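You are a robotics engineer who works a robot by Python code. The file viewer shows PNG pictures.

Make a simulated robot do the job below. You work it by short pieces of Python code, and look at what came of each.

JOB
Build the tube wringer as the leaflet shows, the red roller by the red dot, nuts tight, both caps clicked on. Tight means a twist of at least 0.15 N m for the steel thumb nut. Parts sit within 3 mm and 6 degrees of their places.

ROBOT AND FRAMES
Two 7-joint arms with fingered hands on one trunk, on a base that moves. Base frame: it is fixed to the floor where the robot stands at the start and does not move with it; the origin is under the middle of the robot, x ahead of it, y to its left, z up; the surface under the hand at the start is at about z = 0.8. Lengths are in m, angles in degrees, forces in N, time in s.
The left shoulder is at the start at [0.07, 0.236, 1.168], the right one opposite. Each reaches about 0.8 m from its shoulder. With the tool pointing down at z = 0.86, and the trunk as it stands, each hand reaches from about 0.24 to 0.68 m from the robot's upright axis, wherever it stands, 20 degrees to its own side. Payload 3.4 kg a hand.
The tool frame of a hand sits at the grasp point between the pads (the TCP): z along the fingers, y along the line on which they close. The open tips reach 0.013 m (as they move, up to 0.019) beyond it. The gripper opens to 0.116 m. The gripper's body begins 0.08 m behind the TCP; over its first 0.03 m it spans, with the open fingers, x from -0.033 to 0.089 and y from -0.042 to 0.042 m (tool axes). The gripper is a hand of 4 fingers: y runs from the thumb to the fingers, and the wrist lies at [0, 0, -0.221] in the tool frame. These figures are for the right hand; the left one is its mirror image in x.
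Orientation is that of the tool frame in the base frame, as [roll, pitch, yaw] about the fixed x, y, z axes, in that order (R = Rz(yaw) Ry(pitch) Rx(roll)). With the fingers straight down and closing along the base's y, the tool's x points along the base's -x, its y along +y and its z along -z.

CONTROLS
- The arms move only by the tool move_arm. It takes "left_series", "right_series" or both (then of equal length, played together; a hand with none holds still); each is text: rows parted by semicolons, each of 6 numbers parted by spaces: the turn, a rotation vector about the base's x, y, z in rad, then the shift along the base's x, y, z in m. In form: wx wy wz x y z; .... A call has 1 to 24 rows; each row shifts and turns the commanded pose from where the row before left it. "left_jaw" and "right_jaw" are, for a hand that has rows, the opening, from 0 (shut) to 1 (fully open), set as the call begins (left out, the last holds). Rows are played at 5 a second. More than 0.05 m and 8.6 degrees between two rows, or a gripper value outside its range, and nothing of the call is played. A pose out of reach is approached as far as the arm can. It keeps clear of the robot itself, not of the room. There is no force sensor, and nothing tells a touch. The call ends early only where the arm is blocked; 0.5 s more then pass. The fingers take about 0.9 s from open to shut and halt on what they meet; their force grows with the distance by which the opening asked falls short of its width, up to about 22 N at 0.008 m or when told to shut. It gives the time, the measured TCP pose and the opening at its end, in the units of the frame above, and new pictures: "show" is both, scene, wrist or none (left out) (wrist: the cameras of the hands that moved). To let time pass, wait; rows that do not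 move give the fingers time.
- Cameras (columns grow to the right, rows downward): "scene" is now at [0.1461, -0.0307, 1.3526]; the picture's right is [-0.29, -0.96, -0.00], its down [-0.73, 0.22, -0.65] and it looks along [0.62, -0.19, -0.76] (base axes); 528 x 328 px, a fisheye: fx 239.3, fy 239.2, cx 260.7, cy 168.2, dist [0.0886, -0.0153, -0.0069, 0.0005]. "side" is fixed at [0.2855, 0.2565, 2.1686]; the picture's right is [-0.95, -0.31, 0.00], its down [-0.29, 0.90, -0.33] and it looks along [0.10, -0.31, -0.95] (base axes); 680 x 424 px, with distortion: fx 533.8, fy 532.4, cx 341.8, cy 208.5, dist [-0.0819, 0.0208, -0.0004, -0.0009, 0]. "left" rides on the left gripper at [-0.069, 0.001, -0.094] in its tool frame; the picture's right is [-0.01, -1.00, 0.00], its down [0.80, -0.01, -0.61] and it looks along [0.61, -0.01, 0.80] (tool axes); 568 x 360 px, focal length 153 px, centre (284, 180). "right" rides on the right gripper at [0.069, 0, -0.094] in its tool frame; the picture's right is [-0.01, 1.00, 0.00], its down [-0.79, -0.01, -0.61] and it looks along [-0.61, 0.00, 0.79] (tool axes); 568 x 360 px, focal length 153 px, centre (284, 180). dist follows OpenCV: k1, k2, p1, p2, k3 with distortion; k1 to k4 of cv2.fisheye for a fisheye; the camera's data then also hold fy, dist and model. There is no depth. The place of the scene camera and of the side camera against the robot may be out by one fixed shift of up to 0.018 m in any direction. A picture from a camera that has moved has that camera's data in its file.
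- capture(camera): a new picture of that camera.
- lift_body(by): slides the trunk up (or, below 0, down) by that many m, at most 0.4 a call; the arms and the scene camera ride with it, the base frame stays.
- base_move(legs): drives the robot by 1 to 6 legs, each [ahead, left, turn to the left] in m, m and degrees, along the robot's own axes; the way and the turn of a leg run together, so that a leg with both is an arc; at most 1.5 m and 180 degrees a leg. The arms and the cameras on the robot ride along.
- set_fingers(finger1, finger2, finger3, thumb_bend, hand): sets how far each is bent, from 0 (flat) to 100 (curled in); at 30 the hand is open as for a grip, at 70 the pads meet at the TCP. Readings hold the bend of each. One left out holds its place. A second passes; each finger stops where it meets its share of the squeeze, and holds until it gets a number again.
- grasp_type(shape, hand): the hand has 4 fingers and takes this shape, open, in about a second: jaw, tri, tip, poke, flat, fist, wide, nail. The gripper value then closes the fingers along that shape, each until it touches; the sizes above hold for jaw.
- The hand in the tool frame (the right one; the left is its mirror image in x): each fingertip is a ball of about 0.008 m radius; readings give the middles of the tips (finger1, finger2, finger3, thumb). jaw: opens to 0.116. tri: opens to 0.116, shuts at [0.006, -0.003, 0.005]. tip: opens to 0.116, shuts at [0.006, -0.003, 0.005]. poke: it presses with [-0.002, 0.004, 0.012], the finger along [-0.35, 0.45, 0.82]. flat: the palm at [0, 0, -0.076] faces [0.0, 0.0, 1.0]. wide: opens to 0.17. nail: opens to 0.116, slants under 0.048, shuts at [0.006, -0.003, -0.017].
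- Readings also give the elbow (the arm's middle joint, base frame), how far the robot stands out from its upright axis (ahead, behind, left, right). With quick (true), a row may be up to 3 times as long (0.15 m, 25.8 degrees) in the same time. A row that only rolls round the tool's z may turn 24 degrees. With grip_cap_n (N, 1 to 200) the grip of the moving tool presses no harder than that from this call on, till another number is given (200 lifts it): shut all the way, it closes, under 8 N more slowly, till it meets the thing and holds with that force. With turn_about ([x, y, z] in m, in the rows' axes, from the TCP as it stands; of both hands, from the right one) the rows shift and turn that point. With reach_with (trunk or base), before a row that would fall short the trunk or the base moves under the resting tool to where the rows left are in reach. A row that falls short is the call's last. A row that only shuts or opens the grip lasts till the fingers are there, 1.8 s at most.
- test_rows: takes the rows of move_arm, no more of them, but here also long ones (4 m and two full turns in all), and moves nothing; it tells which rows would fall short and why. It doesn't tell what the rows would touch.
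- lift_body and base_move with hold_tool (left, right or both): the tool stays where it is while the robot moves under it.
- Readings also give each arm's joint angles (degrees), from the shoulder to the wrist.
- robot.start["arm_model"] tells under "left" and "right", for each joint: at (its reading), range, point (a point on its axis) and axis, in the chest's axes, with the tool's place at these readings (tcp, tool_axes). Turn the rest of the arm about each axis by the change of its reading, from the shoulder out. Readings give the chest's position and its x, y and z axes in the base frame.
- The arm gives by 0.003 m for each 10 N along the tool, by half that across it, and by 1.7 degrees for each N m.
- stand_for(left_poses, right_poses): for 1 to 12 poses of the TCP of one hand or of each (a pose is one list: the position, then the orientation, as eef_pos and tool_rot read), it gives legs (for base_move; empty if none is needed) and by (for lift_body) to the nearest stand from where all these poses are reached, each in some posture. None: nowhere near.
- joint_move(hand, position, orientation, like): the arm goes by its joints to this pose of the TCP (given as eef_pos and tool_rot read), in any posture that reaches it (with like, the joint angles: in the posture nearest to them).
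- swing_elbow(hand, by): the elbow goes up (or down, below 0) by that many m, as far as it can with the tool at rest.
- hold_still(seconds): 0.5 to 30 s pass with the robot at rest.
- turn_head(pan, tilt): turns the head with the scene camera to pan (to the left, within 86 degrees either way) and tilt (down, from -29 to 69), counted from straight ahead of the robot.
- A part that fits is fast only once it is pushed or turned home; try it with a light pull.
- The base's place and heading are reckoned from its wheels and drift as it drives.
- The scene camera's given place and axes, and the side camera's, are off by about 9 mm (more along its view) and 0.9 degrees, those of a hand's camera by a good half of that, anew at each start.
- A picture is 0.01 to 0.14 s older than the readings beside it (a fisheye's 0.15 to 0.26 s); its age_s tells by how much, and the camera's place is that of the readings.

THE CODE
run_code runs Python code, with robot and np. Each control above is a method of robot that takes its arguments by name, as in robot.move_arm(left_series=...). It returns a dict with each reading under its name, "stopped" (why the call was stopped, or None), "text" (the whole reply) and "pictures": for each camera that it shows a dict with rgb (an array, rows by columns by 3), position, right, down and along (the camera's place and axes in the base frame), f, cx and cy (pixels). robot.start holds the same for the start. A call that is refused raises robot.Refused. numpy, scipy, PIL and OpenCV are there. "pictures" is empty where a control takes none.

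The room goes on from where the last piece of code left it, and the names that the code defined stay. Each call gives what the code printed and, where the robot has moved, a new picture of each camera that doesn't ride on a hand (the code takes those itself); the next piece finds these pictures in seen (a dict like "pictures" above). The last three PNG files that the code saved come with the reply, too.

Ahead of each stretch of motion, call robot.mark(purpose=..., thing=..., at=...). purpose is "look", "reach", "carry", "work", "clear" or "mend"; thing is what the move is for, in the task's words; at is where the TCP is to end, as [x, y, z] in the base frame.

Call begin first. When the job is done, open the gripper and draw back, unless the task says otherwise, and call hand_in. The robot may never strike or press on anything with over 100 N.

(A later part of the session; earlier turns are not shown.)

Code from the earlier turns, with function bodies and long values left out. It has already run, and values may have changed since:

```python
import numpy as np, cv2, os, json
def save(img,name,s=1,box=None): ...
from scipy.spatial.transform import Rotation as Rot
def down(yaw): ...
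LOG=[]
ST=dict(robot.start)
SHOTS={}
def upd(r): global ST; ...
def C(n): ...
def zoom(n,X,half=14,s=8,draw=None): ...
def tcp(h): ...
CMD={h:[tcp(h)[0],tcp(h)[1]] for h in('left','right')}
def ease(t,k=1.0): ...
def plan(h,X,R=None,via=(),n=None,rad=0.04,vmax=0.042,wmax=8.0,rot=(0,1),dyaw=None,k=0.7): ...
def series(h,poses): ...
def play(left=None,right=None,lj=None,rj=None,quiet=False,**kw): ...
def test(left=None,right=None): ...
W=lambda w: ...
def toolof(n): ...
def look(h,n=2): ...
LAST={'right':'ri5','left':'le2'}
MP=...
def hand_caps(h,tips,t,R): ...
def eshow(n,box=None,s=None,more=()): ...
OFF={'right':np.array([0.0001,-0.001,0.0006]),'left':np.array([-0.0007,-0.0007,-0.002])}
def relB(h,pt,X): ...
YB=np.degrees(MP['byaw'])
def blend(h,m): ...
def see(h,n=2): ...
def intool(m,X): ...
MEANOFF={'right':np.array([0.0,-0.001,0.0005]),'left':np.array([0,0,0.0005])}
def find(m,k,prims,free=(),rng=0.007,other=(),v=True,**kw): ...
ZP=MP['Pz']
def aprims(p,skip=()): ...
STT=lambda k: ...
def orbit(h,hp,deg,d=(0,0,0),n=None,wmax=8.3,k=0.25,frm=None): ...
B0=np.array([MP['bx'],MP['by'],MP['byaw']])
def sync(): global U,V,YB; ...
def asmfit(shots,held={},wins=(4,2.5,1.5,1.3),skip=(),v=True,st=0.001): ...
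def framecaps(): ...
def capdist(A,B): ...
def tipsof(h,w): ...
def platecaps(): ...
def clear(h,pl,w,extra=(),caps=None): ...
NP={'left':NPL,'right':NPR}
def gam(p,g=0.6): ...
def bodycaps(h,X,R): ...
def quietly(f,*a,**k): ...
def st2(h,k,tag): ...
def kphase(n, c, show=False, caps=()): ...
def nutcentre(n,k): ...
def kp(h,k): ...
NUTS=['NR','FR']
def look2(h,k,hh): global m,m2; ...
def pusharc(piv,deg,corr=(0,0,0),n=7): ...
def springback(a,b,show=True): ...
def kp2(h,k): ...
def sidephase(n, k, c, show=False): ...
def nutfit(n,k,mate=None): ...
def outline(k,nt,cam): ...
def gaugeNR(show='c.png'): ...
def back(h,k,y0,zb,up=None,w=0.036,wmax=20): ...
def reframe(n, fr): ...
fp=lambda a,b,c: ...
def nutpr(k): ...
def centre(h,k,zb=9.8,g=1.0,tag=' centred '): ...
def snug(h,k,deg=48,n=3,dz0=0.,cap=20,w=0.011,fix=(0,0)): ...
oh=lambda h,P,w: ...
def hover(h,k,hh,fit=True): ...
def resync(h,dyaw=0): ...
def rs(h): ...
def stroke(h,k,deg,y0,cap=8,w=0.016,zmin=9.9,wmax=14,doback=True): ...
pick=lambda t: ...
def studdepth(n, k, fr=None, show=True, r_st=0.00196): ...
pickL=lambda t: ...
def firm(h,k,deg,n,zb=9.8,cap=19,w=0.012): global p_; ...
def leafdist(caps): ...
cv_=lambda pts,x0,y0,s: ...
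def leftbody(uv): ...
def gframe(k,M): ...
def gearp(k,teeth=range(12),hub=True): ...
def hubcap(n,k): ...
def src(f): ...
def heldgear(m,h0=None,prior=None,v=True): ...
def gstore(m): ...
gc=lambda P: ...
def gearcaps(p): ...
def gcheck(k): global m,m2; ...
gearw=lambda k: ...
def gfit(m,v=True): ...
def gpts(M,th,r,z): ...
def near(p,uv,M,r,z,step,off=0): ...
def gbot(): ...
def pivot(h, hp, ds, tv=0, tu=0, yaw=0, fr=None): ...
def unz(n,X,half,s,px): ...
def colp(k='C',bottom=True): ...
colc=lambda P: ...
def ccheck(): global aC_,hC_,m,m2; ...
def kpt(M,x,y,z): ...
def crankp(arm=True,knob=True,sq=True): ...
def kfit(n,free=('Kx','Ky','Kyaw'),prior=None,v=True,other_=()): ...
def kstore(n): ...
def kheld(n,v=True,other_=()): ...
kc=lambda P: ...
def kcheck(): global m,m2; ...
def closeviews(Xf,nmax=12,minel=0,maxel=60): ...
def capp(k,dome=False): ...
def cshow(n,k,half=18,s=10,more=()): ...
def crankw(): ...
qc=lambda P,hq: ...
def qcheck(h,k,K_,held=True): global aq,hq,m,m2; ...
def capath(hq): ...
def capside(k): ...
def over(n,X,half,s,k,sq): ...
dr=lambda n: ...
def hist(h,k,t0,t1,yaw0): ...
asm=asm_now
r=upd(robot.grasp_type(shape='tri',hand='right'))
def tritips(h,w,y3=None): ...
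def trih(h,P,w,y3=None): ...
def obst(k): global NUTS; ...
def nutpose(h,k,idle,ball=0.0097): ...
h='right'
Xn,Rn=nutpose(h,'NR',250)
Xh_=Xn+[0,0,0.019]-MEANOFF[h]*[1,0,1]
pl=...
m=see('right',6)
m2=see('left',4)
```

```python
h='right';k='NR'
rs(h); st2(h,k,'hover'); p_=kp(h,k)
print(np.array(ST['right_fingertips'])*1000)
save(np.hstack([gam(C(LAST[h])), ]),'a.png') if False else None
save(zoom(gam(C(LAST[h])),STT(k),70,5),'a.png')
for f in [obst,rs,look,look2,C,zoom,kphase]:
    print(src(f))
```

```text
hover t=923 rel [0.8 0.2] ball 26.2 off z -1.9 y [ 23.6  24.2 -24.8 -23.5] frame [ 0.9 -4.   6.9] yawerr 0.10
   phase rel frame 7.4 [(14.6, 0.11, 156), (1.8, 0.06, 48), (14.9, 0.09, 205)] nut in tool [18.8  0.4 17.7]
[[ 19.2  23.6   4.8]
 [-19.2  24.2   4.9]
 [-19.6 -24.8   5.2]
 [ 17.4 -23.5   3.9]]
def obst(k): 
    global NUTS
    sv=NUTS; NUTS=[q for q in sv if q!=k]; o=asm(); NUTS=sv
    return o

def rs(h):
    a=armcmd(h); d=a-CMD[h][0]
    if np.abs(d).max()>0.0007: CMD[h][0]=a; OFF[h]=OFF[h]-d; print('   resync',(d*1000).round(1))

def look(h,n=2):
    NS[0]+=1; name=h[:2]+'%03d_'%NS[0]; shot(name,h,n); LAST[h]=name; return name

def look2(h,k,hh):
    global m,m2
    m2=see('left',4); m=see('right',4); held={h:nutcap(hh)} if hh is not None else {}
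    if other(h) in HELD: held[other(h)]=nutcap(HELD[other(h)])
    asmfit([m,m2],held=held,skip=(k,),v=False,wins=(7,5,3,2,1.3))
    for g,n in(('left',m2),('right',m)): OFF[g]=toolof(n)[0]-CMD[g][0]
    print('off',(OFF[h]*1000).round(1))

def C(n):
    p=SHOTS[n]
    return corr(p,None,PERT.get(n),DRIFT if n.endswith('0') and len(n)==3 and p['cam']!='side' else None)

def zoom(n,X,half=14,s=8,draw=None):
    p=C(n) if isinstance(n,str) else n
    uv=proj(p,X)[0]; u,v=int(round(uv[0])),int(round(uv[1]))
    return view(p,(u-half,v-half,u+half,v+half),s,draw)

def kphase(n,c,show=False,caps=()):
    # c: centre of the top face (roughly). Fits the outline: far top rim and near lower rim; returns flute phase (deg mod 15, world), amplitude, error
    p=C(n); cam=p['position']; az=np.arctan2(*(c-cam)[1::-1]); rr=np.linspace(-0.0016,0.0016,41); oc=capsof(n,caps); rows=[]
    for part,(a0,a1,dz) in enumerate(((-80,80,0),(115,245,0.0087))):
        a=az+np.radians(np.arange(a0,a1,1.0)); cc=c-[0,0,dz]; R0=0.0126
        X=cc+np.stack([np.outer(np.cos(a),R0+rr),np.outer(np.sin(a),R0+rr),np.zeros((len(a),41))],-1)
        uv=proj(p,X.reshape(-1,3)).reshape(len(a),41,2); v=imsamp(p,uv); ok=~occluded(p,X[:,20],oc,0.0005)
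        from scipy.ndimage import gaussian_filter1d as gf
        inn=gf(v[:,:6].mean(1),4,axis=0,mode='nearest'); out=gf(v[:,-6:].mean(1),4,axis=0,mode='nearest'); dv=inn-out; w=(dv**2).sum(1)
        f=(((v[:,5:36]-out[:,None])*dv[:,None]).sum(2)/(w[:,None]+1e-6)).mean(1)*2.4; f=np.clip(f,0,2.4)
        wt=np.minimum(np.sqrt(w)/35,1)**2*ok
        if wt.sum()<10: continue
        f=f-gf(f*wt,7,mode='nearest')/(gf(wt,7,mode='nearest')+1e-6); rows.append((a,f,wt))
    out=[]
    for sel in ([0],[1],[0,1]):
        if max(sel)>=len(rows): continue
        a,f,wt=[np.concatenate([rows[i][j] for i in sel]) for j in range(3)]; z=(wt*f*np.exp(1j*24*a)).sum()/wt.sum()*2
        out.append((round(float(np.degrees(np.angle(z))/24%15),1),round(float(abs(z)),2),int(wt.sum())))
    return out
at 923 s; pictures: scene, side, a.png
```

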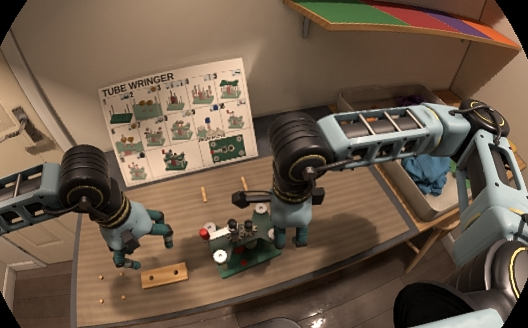

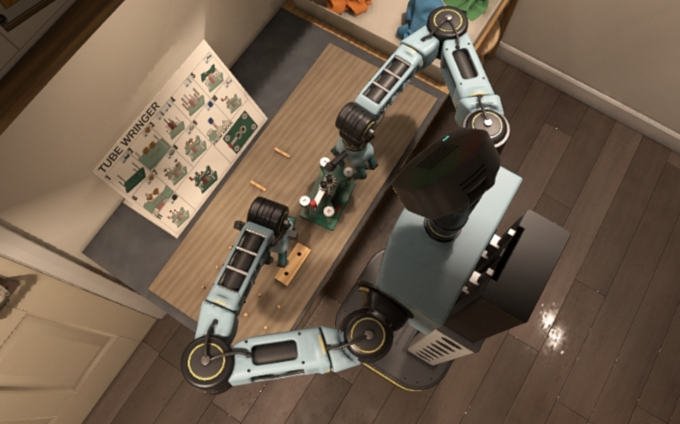

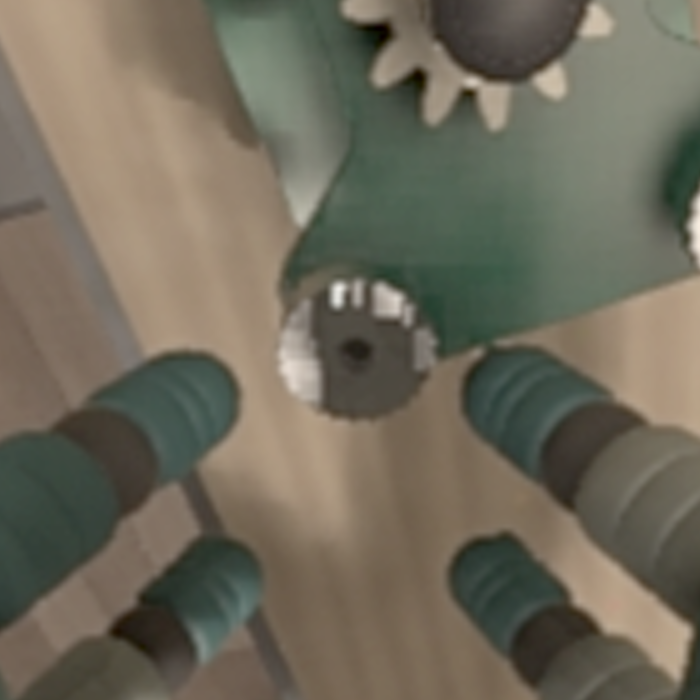

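```python
h='right';k='NR'
c,R=CMD[h]
tgt=c+np.array([0,0,-0.0163])+R@np.array([-0.0003,0.0003,0])
robot.mark(purpose='reach',thing='thumb nut',at=[float(v) for v in tgt.round(4)])
r=play(right=plan(h,tgt,n=3),rj=W(0.0285),quiet=True)
rs(h); st2(h,k,'down'); p_=kp(h,k)
print(np.array(ST['right_fingertips'])*1000)
save(zoom(gam(C(LAST[h])),STT(k),60,6),'a.png')
```

```text
["right joints allow a turn about the tool's z of: [250.0, -90.0]"]
down t=924 rel [-0.9  0.4] ball 9.1 off z -1.8 y [ 23.6  22.5 -22.1 -21.8] frame [ 0.6 -3.2  6.8] yawerr 0.16
   phase rel frame 6.8 [(14.2, 0.05, 147), (14.3, 0.08, 55), (14.2, 0.06, 202)] nut in tool [19.2  2.3  1.5]
[[ 19.2  23.6   4.8]
 [-18.9  22.5   4.7]
 [-18.6 -22.1   5.1]
 [ 18.3 -21.8   5.7]]
at 924 s; pictures: scene, side, a.png
```

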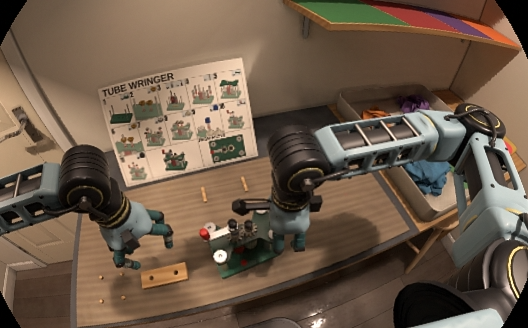

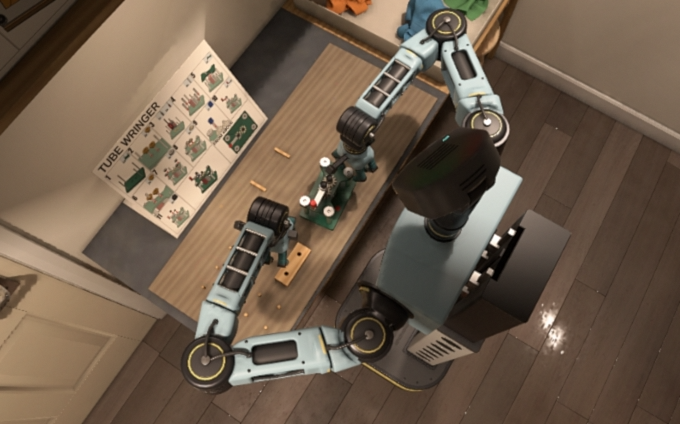

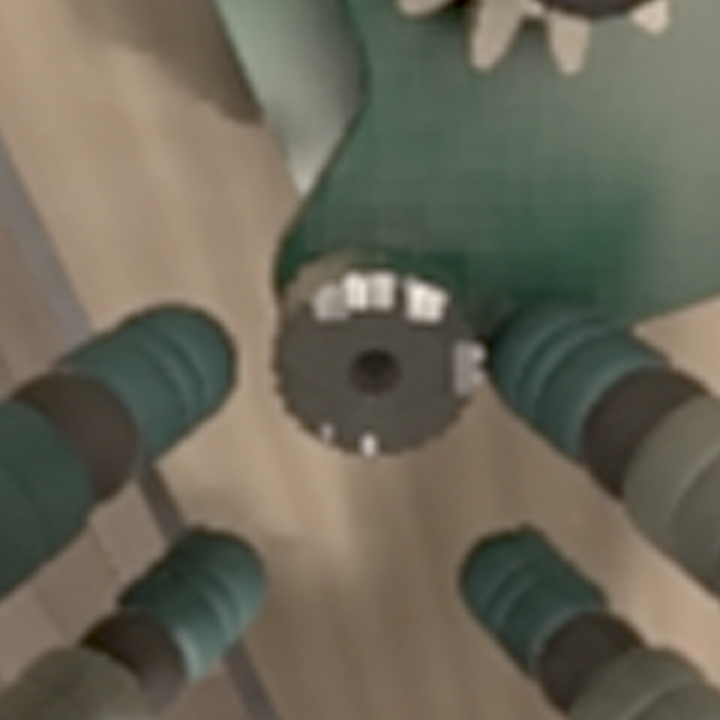

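```python
def hard(h,k,deg=48,n=3,nh=2,w=0.008,cap=200,wo=0.033):
    c,R=CMD[h]
    r=quietly(play,**{h:[(c,R)]*nh+orbit(h,NP[h],-deg,(0,0,-0.3),n=n,k=0,frm=(c,R)),h[0]+'j':W(w)},grip_cap_n=cap,quick=True,quiet=True)
    p0,R0=tcp(h); F=np.array(ST[h+'_fingertips'])*1000; c,R=CMD[h]; t0=ST['time']; st=r['stopped']
    if not st: quietly(play,**{h:[(c,R)]*2,h[0]+'j':W(wo)},quiet=True)
    print('held t=%.1f: lag deg'%t0,np.degrees(Rot.from_matrix(R0@R.T).as_rotvec()).round(2),'off',((p0-c)*1000).round(1),'y',F[:,1].round(1),'z',F[:,2].round(1),st)
h='right';k='NR'
c,R=CMD[h]
c1=c+R@np.array([0.0002,0.0021,0])+[0,0,0.0004]
robot.mark(purpose='work',thing='thumb nut',at=[float(v) for v in c1.round(4)])
r=play(right=[(c1,R)],quiet=True)
n0=look(h,4); x=intool(n0,nutcentre(n0,k))*1000; print(x.round(1), ST['time'])
pa=kp(h,k)
if abs(x[0]-19)<0.8 and abs(x[1])<1.0:
    hard(h,k)
    rs(h); st2(h,k,'open'); pb=kp(h,k); print('moved mod 15',(pa-pb+2)%15-2)
    save(np.hstack([zoom(gam(C(n0)),STT(k),32,9),zoom(gam(C(LAST[h])),STT(k),32,9)]),'a.png')
```

```text
["right joints allow a turn about the tool's z of: [250.0, -90.0]"]
[18.3 -0.6  3.2] 924.6
   phase rel frame 7.2 [(14.4, 0.12, 149), (0.5, 0.08, 56), (14.6, 0.11, 206)] nut in tool [18.3 -0.6  3.2]
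held t=927.3: lag deg [ 0.22 -0.04  1.37] off [-0.6  0.7 -0.7] y [ 17.1   4.8  -4.1 -17.3] z [ 5.6 -0.3  1.1  4.3] None
open t=929 rel [0.8 1.8] ball 12.4 off z 1.3 y [ 24.3  23.8 -24.4 -25.4] frame [ 0.9 -5.2  7.9] yawerr 0.47
   phase rel frame 5.8 [(14.2, 0.12, 160), (0.6, 0.16, 11), (14.3, 0.12, 171)] nut in tool [17.5 -0.   4.9]
moved mod 15 1.4292133131421174
at 929 s; pictures: scene, side, a.png
```

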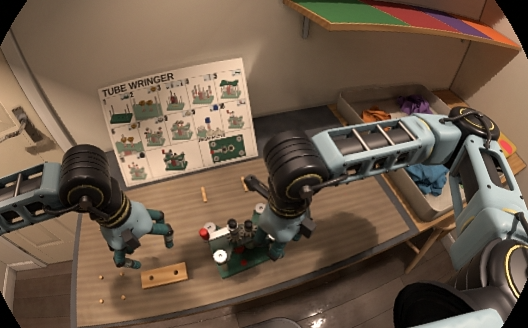

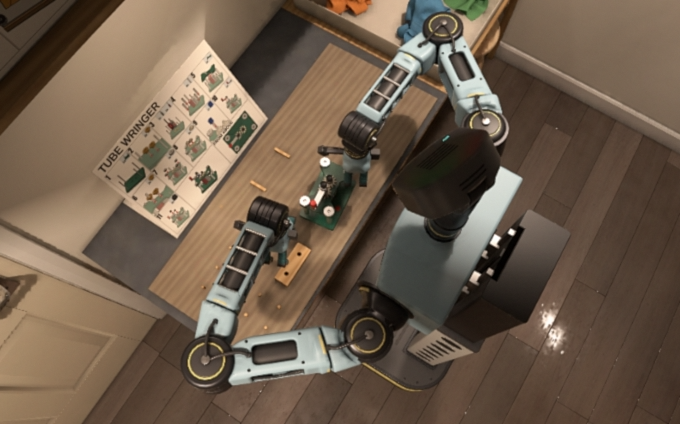

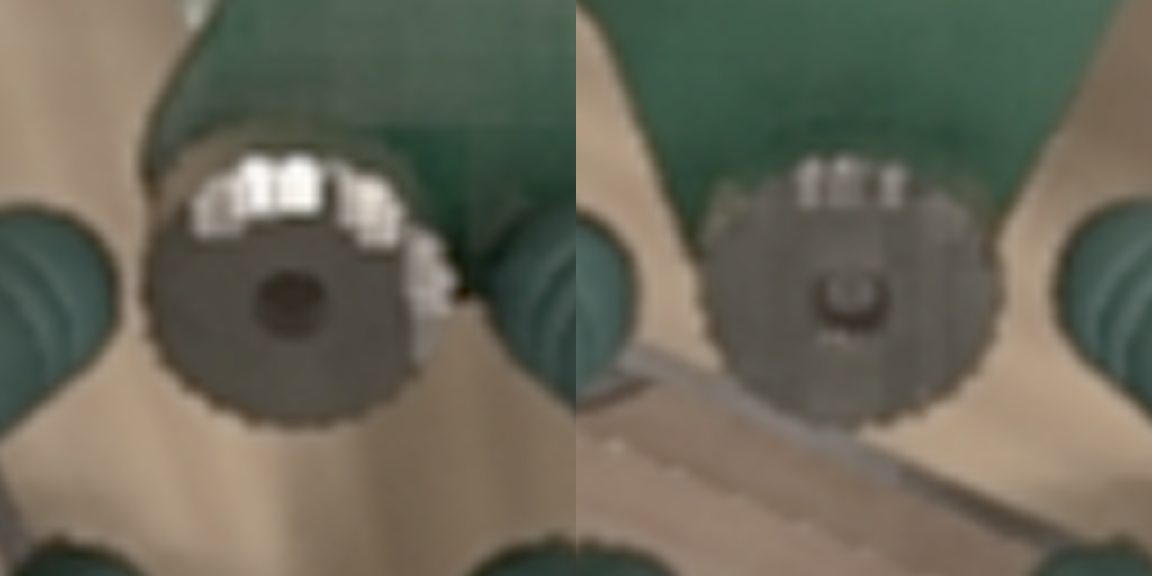

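```python
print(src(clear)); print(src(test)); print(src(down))
h='right';k='NR'
print(CMD[h][0],np.degrees(np.arctan2(CMD[h][1][1,1],CMD[h][1][0,1])), YB)
for idle in (245,238,230,220,210,200,190,180):
    p,R=nutpose(h,k,idle,0.0082)
    try:
        print(idle,np.degrees(Rot.from_matrix(R@CMD[h][1].T).as_rotvec()).round(1),(1000*(p-CMD[h][0])).round(1))
    except Exception as e: print(e)
save(gam(C(LAST[h]))['rgb'] if isinstance(gam(C(LAST[h])),dict) else gam(C(LAST[h])),'a.png')
```

```text
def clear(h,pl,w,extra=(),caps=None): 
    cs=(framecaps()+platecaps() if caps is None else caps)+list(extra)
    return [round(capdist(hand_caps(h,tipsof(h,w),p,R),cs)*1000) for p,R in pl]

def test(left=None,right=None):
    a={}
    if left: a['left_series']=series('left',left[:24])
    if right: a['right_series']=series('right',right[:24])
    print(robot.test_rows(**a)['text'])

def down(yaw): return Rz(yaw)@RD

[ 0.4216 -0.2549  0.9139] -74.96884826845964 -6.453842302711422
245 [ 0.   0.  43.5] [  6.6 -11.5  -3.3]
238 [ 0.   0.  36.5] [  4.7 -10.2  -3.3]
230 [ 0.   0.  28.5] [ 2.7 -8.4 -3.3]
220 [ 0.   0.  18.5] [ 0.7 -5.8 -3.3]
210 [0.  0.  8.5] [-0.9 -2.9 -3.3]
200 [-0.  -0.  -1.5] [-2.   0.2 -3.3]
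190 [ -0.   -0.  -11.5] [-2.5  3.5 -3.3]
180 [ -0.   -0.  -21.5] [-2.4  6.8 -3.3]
at 929 s; pictures: a.png
```

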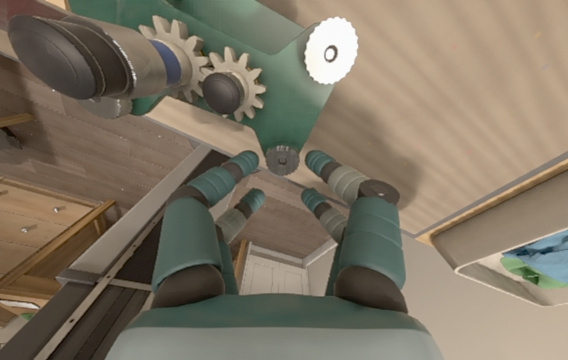

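```python
h='right';k='NR'
o=obst(k)
for idle in (245,238,230,220,210,200,190,180):
    p,R=nutpose(h,k,idle,0.0082)
    print(idle,clear(h,[(p,R)],0.033,caps=o),clear(h,[(p,R)],0.02,caps=o))
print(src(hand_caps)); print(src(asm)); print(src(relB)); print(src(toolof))
print(LOG[-2][1])
```

```text
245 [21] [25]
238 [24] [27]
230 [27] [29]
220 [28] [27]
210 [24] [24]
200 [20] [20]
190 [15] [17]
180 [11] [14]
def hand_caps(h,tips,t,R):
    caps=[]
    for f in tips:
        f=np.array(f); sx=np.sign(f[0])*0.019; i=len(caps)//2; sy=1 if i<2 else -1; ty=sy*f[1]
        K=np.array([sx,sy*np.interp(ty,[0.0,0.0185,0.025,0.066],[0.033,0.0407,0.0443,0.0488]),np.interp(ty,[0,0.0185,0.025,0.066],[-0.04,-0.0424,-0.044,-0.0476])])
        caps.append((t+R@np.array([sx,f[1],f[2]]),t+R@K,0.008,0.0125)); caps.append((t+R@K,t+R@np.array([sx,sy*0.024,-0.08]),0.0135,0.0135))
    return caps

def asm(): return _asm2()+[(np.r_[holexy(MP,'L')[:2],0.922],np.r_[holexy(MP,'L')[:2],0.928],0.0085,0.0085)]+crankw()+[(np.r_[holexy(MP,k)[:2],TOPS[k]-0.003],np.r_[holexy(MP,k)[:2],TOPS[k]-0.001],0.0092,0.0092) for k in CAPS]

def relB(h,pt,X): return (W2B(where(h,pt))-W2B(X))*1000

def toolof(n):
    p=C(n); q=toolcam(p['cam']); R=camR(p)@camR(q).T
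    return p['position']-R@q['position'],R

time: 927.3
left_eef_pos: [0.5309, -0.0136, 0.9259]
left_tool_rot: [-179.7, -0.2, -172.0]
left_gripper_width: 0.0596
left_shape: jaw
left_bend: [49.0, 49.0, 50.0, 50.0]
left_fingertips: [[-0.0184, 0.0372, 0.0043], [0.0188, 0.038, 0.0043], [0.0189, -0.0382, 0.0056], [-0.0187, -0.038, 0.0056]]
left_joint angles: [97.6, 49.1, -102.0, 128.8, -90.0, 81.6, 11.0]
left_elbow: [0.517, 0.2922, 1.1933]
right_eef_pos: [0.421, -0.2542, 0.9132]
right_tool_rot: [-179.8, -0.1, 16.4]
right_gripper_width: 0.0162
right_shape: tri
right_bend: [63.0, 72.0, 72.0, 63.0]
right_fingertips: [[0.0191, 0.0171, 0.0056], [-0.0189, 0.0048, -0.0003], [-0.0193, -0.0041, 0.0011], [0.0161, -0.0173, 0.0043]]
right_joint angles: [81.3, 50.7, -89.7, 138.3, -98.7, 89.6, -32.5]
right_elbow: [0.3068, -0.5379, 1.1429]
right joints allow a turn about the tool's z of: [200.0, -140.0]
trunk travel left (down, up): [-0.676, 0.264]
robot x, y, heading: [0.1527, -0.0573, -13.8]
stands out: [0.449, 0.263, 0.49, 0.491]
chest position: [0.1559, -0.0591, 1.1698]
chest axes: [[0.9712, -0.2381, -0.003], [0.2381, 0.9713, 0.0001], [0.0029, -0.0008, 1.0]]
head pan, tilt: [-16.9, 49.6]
at 929 s; pictures: none, as the robot has not moved
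```

```python
import re,ast
def parse(t):
    d={}
    for l in t.split('\n'):
        if ':' in l:
            a,b=l.split(':',1)
            try: d[a]=ast.literal_eval(b.strip())
            except Exception: d[a]=b.strip()
    return d
for i,(a,t) in enumerate(LOG):
    d=parse(t)
    for g in('left','right'):
        if g+'_series' in a and g+'_fingertips' in d:
            F=np.array(d[g+'_fingertips'])*1000
            dx=np.abs(F[:,0])-19
            if np.abs(dx).max()>1.5:
                rows=np.array([[float(v) for v in r.split()] for r in a[g+'_series'].split(';') if r.strip()])
                print(i,d['time'],g,d[g+'_shape'],'cap',a.get('grip_cap_n'),'ask',None if a.get(g+'_jaw') is None else round(a[g+'_jaw']*116),'turn %.0f'%np.degrees(rows[:,2].sum()),'dx',dx.round(1),'y',F[:,1].round(1))
```

```text
107 237.2 left jaw cap 200 ask 16 turn -90 dx [ 0.1  0.4 -0.3 -2. ] y [ 17.5   7.3  -7.7 -17.7]
113 264.8 left jaw cap None ask 34 turn 120 dx [-0.4  0.1  0.4 -1.6] y [ 26.3  24.4 -23.8 -25.3]
118 280.9 left jaw cap None ask None turn 0 dx [ 0.1 -0.2 -0.1 -1.8] y [ 21.5  21.9 -21.6 -21.9]
124 304.6 left jaw cap None ask 16 turn -230 dx [-0.4 -0.3  0.  -1.6] y [ 16.7   6.2  -6.2 -16.5]
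127 318.9 left jaw cap None ask 38 turn 230 dx [ 0.3 -0.2  0.2 -1.8] y [ 27.8  27.7 -26.8 -27. ]
137 355.1 left jaw cap 200 ask None turn 27 dx [ 0.1  0.6  0.1 -1.8] y [ 51.5  46.4 -47.4 -46.4]
151 392.2 right jaw cap None ask None turn -38 dx [ 0.   0.   0.1 -1.7] y [ 17.8  14.4 -14.2 -15.5]
174 453.7 right jaw cap None ask 36 turn 168 dx [ 0.5  0.   0.  -1.7] y [ 26.2  25.7 -26.4 -26.3]
184 494.0 right jaw cap None ask 36 turn 168 dx [ 1.   0.   0.  -1.8] y [ 25.7  25.8 -26.2 -26. ]
229 588.1 right jaw cap 20 ask 11 turn -48 dx [-0.1  0.2  0.  -1.7] y [ 6.2  9.1  0.5 -9.2]
302 794.5 left jaw cap None ask 34 turn 127 dx [-0.8 -0.4  0.3 -1.9] y [ 24.7  25.2 -24.8 -24.6]
375 922.7 right tri cap 200 ask 32 turn 167 dx [ 0.2  0.2  0.6 -1.6] y [ 23.6  24.2 -24.8 -23.5]
378 927.3 right tri cap 200 ask 8 turn -48 dx [ 0.1 -0.1  0.3 -2.9] y [ 17.1   4.8  -4.1 -17.3]
at 929 s; pictures: none, as the robot has not moved
```

```python
h='right';k='NR'
n=LAST[h]; x=intool(n,nutcentre(n,k))*1000; print(x.round(1))
c,R=CMD[h]
# nut top should end at tool z = 0.3 (ball centre at the middle of the knurl)
d=R@np.array([x[0]-19,x[1],0])/1000*0.7+np.array([0,0,-0.0038])
pl=orbit(h,NP[h],34,(0,0,0),k=0.25); N=len(pl)
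pl=[(p+d*ease((i+1)/N,0.25),Rn) for i,(p,Rn) in enumerate(pl)]
robot.mark(purpose='reach',thing='thumb nut',at=[float(v) for v in pl[-1][0].round(4)])
r=play(right=pl,quiet=True)
rs(h); st2(h,k,'back'); pa=kp(h,k); n0=LAST[h]
save(zoom(gam(C(LAST[h])),STT(k),60,6),'a.png')
```

```text
[17.5 -0.   4.9]
["right joints allow a turn about the tool's z of: [240.0, -100.0]"]
back t=930 rel [-0.3  0.6] ball 8.0 off z 0.6 y [ 24.6  23.8 -24.4 -25.4] frame [ 0.5 -5.7  7.9] yawerr -0.06
   phase rel frame 6.5 [(0.2, 0.12, 160), (14.4, 0.07, 60), (0.0, 0.11, 220)] nut in tool [20.2 -0.7  0.3]
at 930 s; pictures: scene, side, a.png
```

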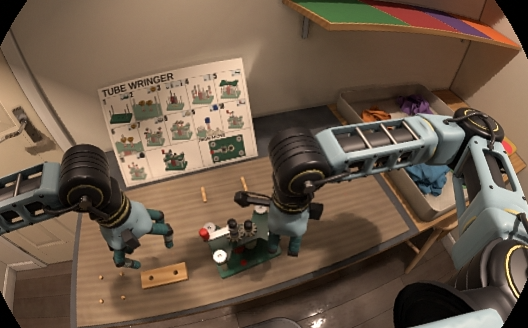

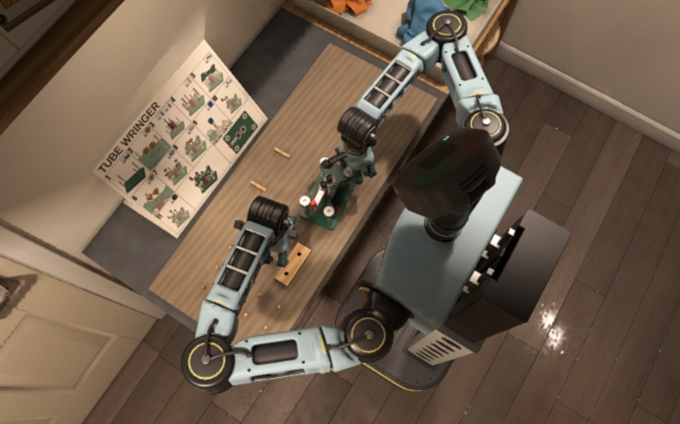

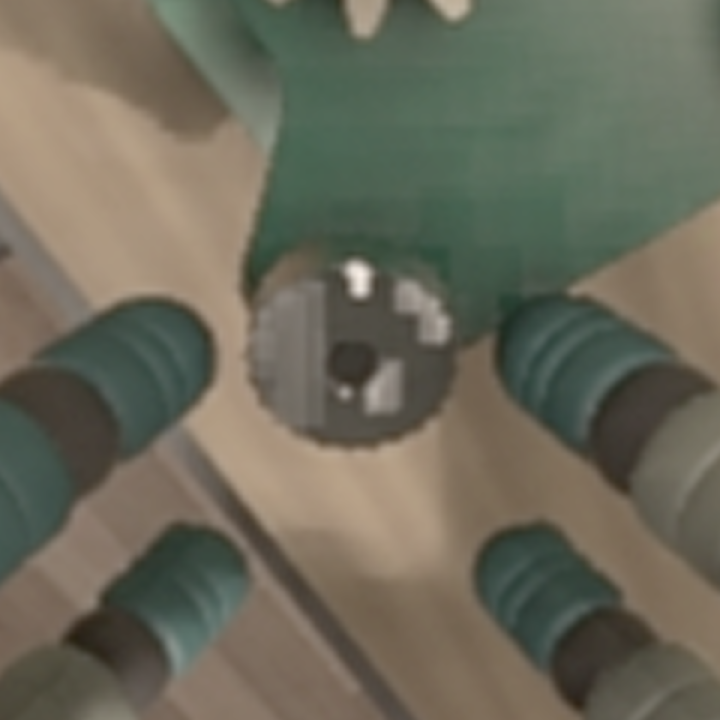

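```python
def hard(h,k,deg=38,n=3,nh=2,w=0.008,cap=200,wo=0.033,fix=(0,0,0)):
    c,R=CMD[h]; c1=c+R@np.array(fix)/1000
    r=quietly(play,**{h:[(c1,R)]*nh+orbit(h,NP[h],-deg,(0,0,-0.2),n=n,k=0,frm=(c1,R)),h[0]+'j':W(w)},grip_cap_n=cap,quick=True,quiet=True)
    p0,R0=tcp(h); F=np.array(ST[h+'_fingertips'])*1000; c,R=CMD[h]; t0=ST['time']; st=r['stopped']
    if not st: quietly(play,**{h:[(c,R)]*2,h[0]+'j':W(wo)},quiet=True)
    p1,R1=tcp(h)
    print('held t=%.1f: lag deg'%t0,np.degrees(Rot.from_matrix(R0@R.T).as_rotvec()).round(2),'off',((p0-c)*1000).round(1),'x',F[:,0].round(1),'y',F[:,1].round(1),'z',F[:,2].round(1),st)
    print('open: lag',np.degrees(Rot.from_matrix(R1@R.T).as_rotvec()).round(2),'off',((p1-c)*1000).round(1))
h='right';k='NR'
robot.mark(purpose='work',thing='thumb nut',at=[float(v) for v in orbit(h,NP[h],-38)[-1][0].round(4)])
hard(h,k,fix=(0.6,-0.5,0))
rs(h); st2(h,k,'open'); pb=kp(h,k); print('moved mod 15',(pa-pb+2)%15-2)
save(np.hstack([zoom(gam(C(n0)),STT(k),32,9),zoom(gam(C(LAST[h])),STT(k),32,9)]),'a.png')
```

```text
held t=932.6: lag deg [-0.04  0.2   0.47] off [-3.1 -1.7  0.4] x [ 18.5 -19.2 -19.2  16.7] y [ 5.4  5.6 -5.1 -4.2] z [2.  2.3 1.7 0.2] None
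open: lag [-0.27 -0.16  0.37] off [-0.3  1.6 -0.1]
   resync [-0.4  0.6 -1. ]
open t=934 rel [-0.2  2.4] ball 7.9 off z 0.7 y [ 24.2  24.1 -24.8 -24.3] frame [-1.1 -4.   9.9] yawerr 0.21
   phase rel frame 12.9 [(8.1, 0.12, 91), (9.4, 0.14, 27), (8.4, 0.12, 118)] nut in tool [20.3  3.6 -0.8]
moved mod 15 8.600504954483437
at 934 s; pictures: scene, side, a.png
```

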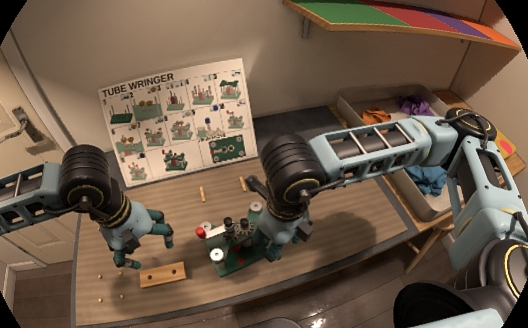

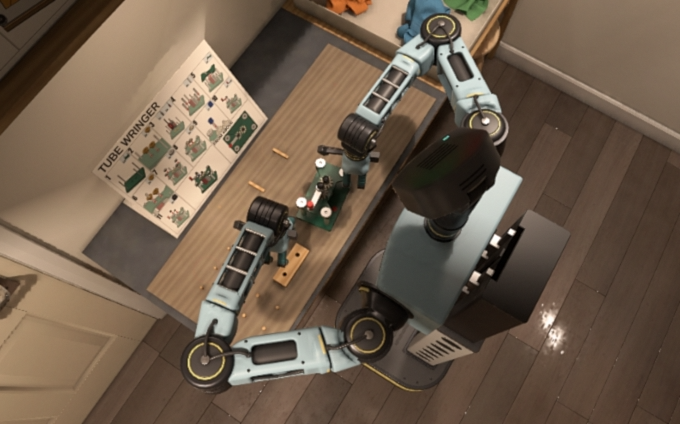

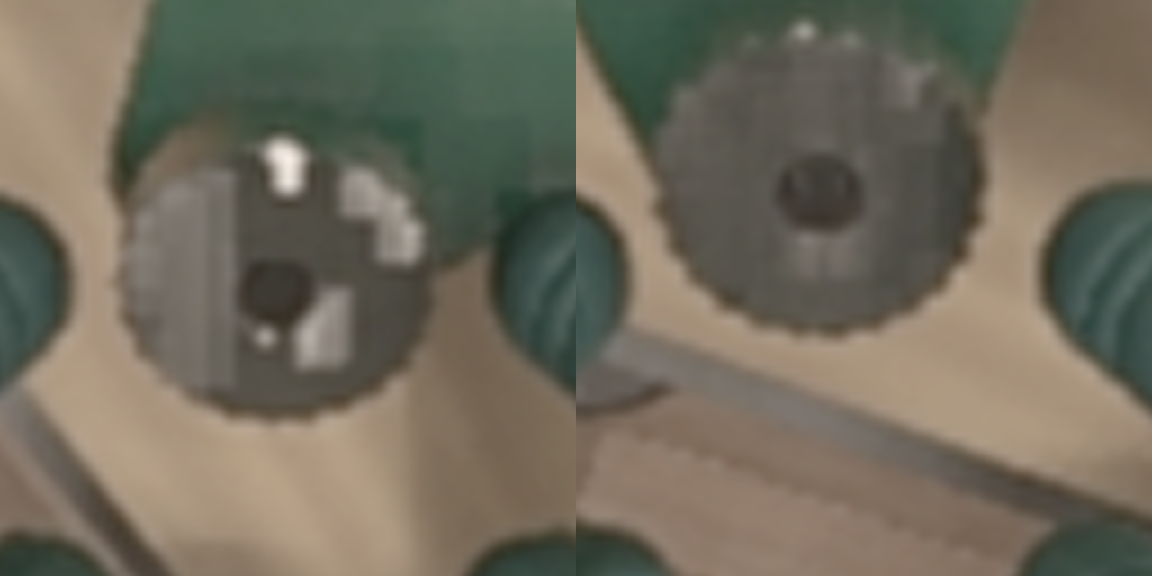

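```python
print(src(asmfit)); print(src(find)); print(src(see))
m=see('right',6); m2=see('left',6)
save(np.vstack([gam(C(m))['rgb'] if isinstance(gam(C(m)),dict) else gam(C(m)),gam(C(m2))['rgb'] if isinstance(gam(C(m2)),dict) else gam(C(m2))]),'a.png')
print(B0)
```

```text
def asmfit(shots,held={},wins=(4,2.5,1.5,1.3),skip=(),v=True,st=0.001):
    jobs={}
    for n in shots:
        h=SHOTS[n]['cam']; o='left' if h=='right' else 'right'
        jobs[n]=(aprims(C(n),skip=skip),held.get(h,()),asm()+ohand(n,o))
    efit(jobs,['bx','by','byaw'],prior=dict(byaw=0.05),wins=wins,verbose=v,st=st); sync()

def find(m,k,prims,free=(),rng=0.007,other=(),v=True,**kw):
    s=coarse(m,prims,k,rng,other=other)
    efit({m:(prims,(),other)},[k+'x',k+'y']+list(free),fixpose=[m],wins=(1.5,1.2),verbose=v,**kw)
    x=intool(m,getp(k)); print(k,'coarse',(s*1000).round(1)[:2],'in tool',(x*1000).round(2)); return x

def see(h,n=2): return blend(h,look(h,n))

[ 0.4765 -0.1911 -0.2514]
at 934 s; pictures: a.png
```

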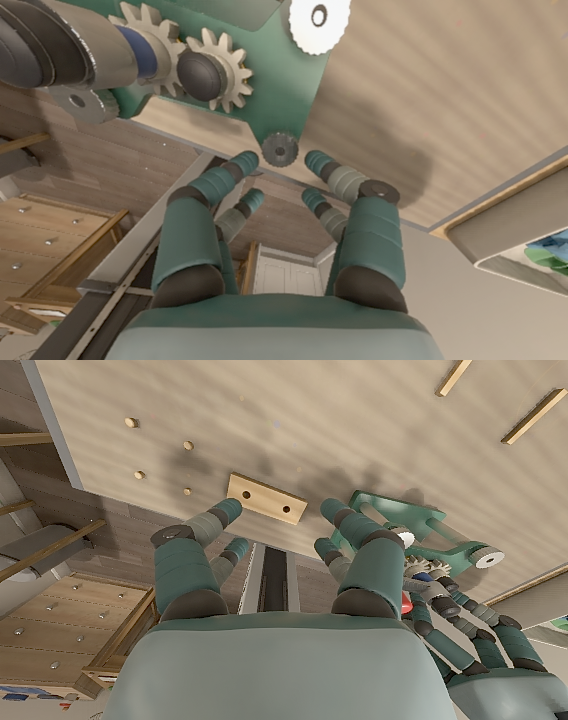

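```python
def onz(p,uv,z):
    d=p['along']+(uv[0]-p['cx'])/p['f']*p['right']+(uv[1]-p['cy'])/p['f']*p['down']
    return p['position']+d*(z-p['position'][2])/d[2]
zt=ZP+MP['nt']
pr=SHOTS[m]; pl_=SHOTS[m2]
A={'NR':onz(pr,(280,150.5),zt),'FR':onz(pr,(319.5,15),zt)}
A2={'FR':onz(pl_,(491,557-360+0),zt),'FL':onz(pl_,(403,537-360),zt)}
for kk in A: print(kk,A[kk].round(4),((A[kk]-STT(kk))*1000).round(1))
for kk in A2: print('left cam',kk,A2[kk].round(4),((A2[kk]-STT(kk))*1000).round(1))
print(MP['bx'],MP['by'],np.degrees(MP['byaw']))
```

```text
NR [ 0.4418 -0.2451  0.9104] [3.8 5.2 2.1]
FR [ 0.5066 -0.2508  0.9104] [2.9 4.7 2.1]
left cam FR [ 0.5245 -0.2252  0.9104] [20.7 30.3  2.1]
left cam FL [ 0.5347 -0.1212  0.9104] [21.9 18.8  2.1]
0.47541950639565833 -0.19514136092688464 -4.51068883752919
at 934 s; pictures: none, as the robot has not moved
```

```python
pr=C(m); pl_=C(m2)
A={'NR':onz(pr,(280,150.5),zt),'FR':onz(pr,(319.5,15),zt)}
A2={'FR':onz(pl_,(491,557-360+0),zt),'FL':onz(pl_,(403,537-360),zt)}
for kk in A: print(kk,A[kk].round(4),((A[kk]-STT(kk))*1000).round(1))
for kk in A2: print('left cam',kk,A2[kk].round(4),((A2[kk]-STT(kk))*1000).round(1))
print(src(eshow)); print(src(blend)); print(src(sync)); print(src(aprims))
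```

```text
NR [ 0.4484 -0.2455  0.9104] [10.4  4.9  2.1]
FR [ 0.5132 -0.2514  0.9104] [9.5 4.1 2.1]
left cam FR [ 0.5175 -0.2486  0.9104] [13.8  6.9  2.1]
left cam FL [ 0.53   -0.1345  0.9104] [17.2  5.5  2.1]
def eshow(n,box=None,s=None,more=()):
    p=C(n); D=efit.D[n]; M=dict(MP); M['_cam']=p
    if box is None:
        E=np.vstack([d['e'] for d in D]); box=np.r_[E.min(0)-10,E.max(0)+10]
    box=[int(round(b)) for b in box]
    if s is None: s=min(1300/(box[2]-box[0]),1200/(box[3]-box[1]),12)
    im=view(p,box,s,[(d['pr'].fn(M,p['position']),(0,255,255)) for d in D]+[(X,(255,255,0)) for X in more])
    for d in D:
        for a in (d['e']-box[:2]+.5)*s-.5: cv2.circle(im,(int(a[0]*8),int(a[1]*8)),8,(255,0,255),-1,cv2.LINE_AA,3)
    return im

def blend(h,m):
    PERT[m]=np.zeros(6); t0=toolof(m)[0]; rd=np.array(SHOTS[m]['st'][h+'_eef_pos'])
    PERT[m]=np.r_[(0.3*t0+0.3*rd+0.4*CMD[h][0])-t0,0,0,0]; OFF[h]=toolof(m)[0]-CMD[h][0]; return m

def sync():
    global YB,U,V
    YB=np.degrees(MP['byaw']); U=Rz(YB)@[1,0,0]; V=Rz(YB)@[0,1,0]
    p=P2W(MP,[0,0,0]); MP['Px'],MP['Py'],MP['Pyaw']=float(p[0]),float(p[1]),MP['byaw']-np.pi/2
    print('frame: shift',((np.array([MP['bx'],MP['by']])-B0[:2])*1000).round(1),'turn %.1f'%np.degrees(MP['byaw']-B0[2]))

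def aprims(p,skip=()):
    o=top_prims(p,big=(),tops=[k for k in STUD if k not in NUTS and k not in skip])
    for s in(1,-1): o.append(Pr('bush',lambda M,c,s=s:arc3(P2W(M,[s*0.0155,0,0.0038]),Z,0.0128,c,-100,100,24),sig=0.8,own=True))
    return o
at 934 s; pictures: none, as the robot has not moved
```

```python
old=dict(MP)
MP['bx']+=0.0125; MP['by']+=0.0048; MP['byaw']-=np.radians(1.2); sync()
asmfit([m,m2],wins=(9,7,5,3,2,1.3),v=True)
asmfit([m,m2],wins=(3,2,1.3),v=False)
save(eshow(m),'a.png'); save(eshow(m2),'b.png')
LAST['right']=m
pb=kp('right','NR'); print(pa,pb,(pa-pb+2)%15-2)
```

```text
frame: shift [11.4  0.8] turn 8.7
bx=485.45(0.74) by=-191.19(0.83) byaw=-5.59(0.10)
ri663_ pert [0.33 0.36 0.36] [-0.03 -0.02  0.05] sd [0.74 0.83 0.22] pw:31/0.28 pb:14/0.17 pa:2/0.19 psh:34/0.15 eu-1:38/0.35
le664_ pert [-0.23 -0.33 -0.39] [-0.   -0.02 -0.05] sd [0.75 0.84 0.55] pw:23/0.22 pb:7/0.28 psh:14/0.35 eu1:58/0.26 ev1:5/0.78 ev-1:14/0.29
frame: shift [ 9.  -0.1] turn 8.8
frame: shift [ 8.9 -0.1] turn 8.8
   phase rel frame 6.8 [(1.3, 0.15, 160), (13.0, 0.04, 16), (1.2, 0.14, 176)] nut in tool [28.3 -1.4 -0.3]
6.511193792012627 6.796630330001969 -0.28543653798934265
at 934 s; pictures: a.png, b.png
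```

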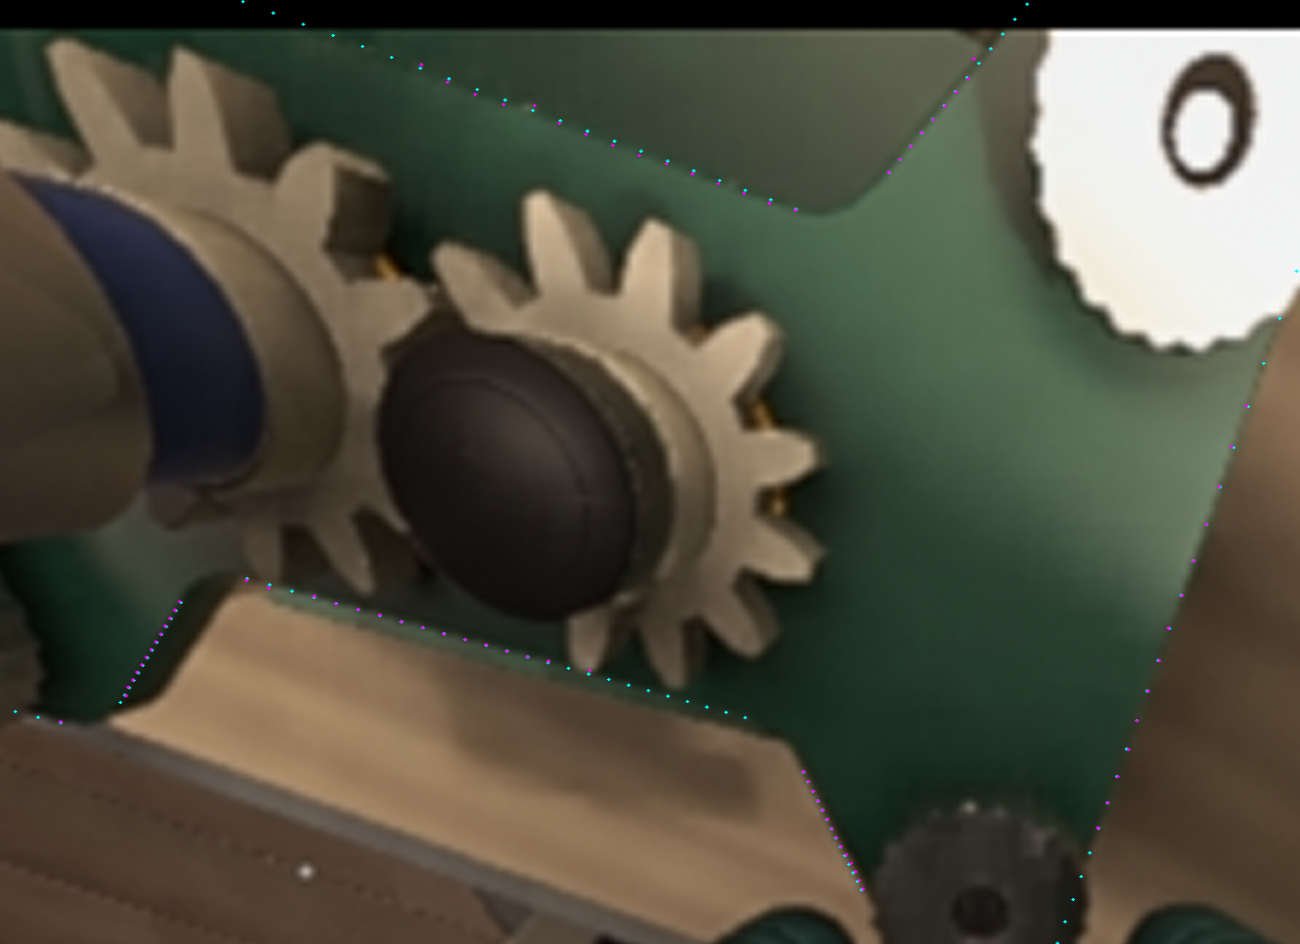

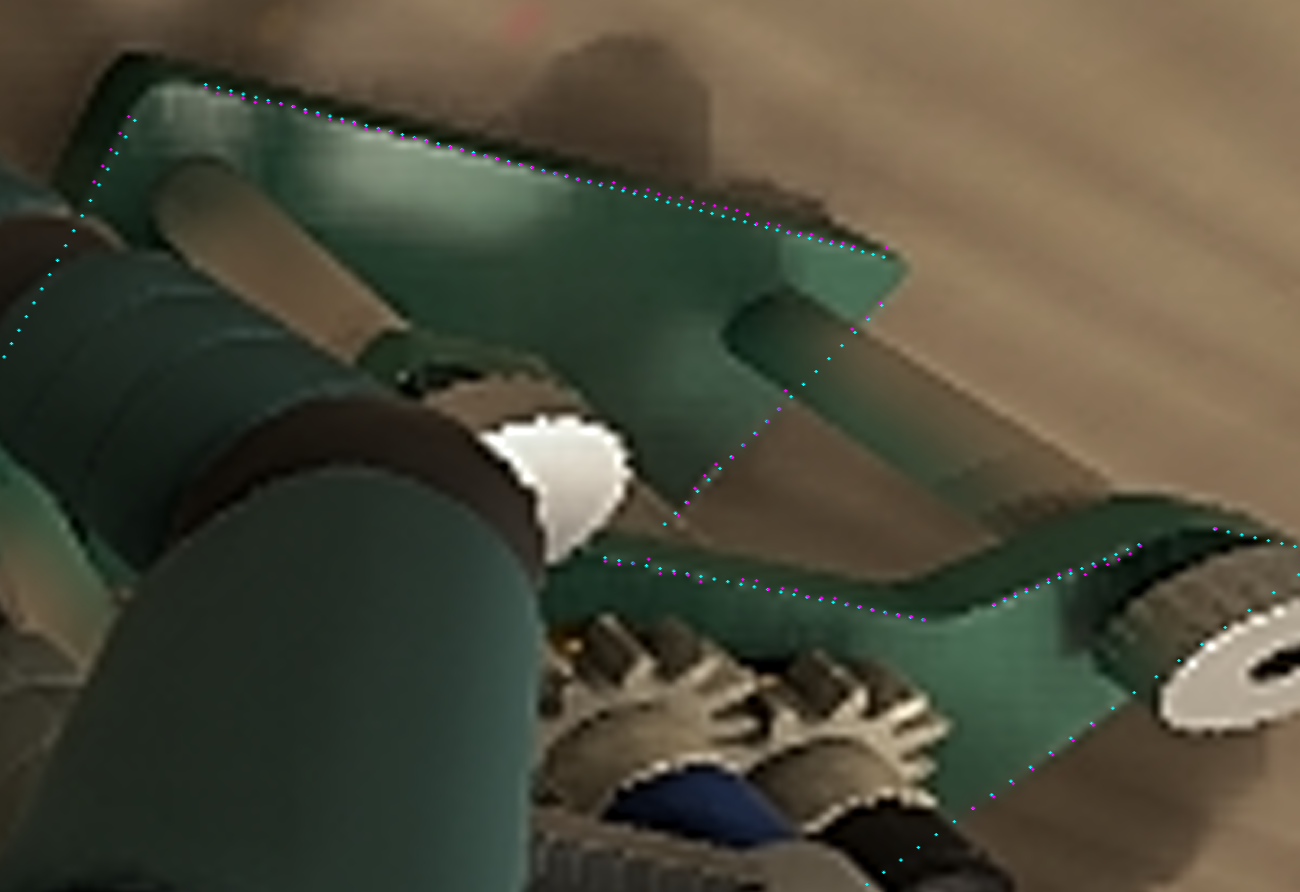

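```python
def rowsof(a,g): return np.array([[float(v) for v in r.split()] for r in a[g+'_series'].split(';') if r.strip()])
cap={'left':None,'right':None}; ask={'left':None,'right':None}
for i,(a,t) in enumerate(LOG[:-1]):
    d=parse(t)
    for g in('left','right'):
        if g+'_series' not in a: continue
        if a.get('grip_cap_n') is not None: cap[g]=a['grip_cap_n']
        if a.get(g+'_jaw') is not None: ask[g]=round(a[g+'_jaw']*116)
        rows=rowsof(a,g); turn=np.degrees(rows[:,2].sum())
        if d['time']<225 or turn>-10 or (ask[g] or 99)>22 or g+'_fingertips' not in d: continue
        if 700<d['time']<900 and False: continue
        F=np.array(d[g+'_fingertips'])*1000
        # next call of this hand
        for j in range(i+1,min(i+3,len(LOG))):
            a2,t2=LOG[j]
            if g+'_series' in a2:
                d2=parse(t2); tr2=np.degrees(rowsof(a2,g)[:,2].sum())
                dy=(d2[g+'_tool_rot'][2]-d[g+'_tool_rot'][2]-tr2+180)%360-180
                p=np.array(d[g+'_eef_pos']); R=Rot.from_euler('xyz',d[g+'_tool_rot'],degrees=True).as_matrix(); P=p+R@NP[g]
                nm=min(NUTS,key=lambda q:np.linalg.norm(STT(q)[:2]-P[:2])); ds=np.linalg.norm(STT(nm)[:2]-P[:2])
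                if ds<0.035 and abs(tr2)<1: print(i,d['time'],g[0],nm,'cap',cap[g],'ask',ask[g],'turn %.0f'%turn,'n',len(rows),'y',F[:,1].round(1),'thumb x %.1f'%abs(F[3,0]),'springback %.1f'%dy,'dxy',((np.array(d2[g+'_eef_pos'])-p-rowsof(a2,g)[:,3:].sum(0))*1000).round(1))
                break
```

```text
132 343.8 l NR cap 200 ask 16 turn -230 n 20 y [ 11.8  15.8  -5.4 -16. ] thumb x 19.6 springback 0.1 dxy [ 0.3  1.9 -0.6]
208 542.6 r NR cap 13 ask 12 turn -23 n 4 y [ 16.3   9.9 -10.7 -15.8] thumb x 18.0 springback -0.1 dxy [-0.9 -2.  -0.3]
229 588.1 r FR cap 20 ask 11 turn -48 n 6 y [ 6.2  9.1  0.5 -9.2] thumb x 17.3 springback -0.6 dxy [ 3.5  2.  -0.4]
235 599.5 l FL cap 7 ask 18 turn -30 n 11 y [ 17.5   7.4  -9.6 -18.4] thumb x 18.8 springback 0.1 dxy [ 0.4 -1.6 -1.7]
305 803.2 l NL cap 22 ask 8 turn -53 n 8 y [ 14.5   5.1  -5.2 -15.1] thumb x 18.9 springback 0.0 dxy [ 0.9  0.3 -0.8]
307 806.4 l NL cap 22 ask 8 turn -37 n 6 y [ 12.2   4.   -3.5 -13.3] thumb x 18.9 springback -0.2 dxy [-0.5 -3.8  0.6]
309 809.4 l NL cap 22 ask 8 turn -26 n 5 y [ 2.8  0.8 -6.6 -5.2] thumb x 18.5 springback 0.1 dxy [-4.4 -1.5  1.8]
378 927.3 r NR cap 200 ask 8 turn -48 n 5 y [ 17.1   4.8  -4.1 -17.3] thumb x 16.1 springback -0.8 dxy [ 0.3  1.  -0.5]
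381 932.6 r NR cap 200 ask 8 turn -38 n 5 y [ 5.4  5.6 -5.1 -4.2] thumb x 16.7 springback -0.1 dxy [ 2.8  3.3 -0.5]
at 934 s; pictures: none, as the robot has not moved
```

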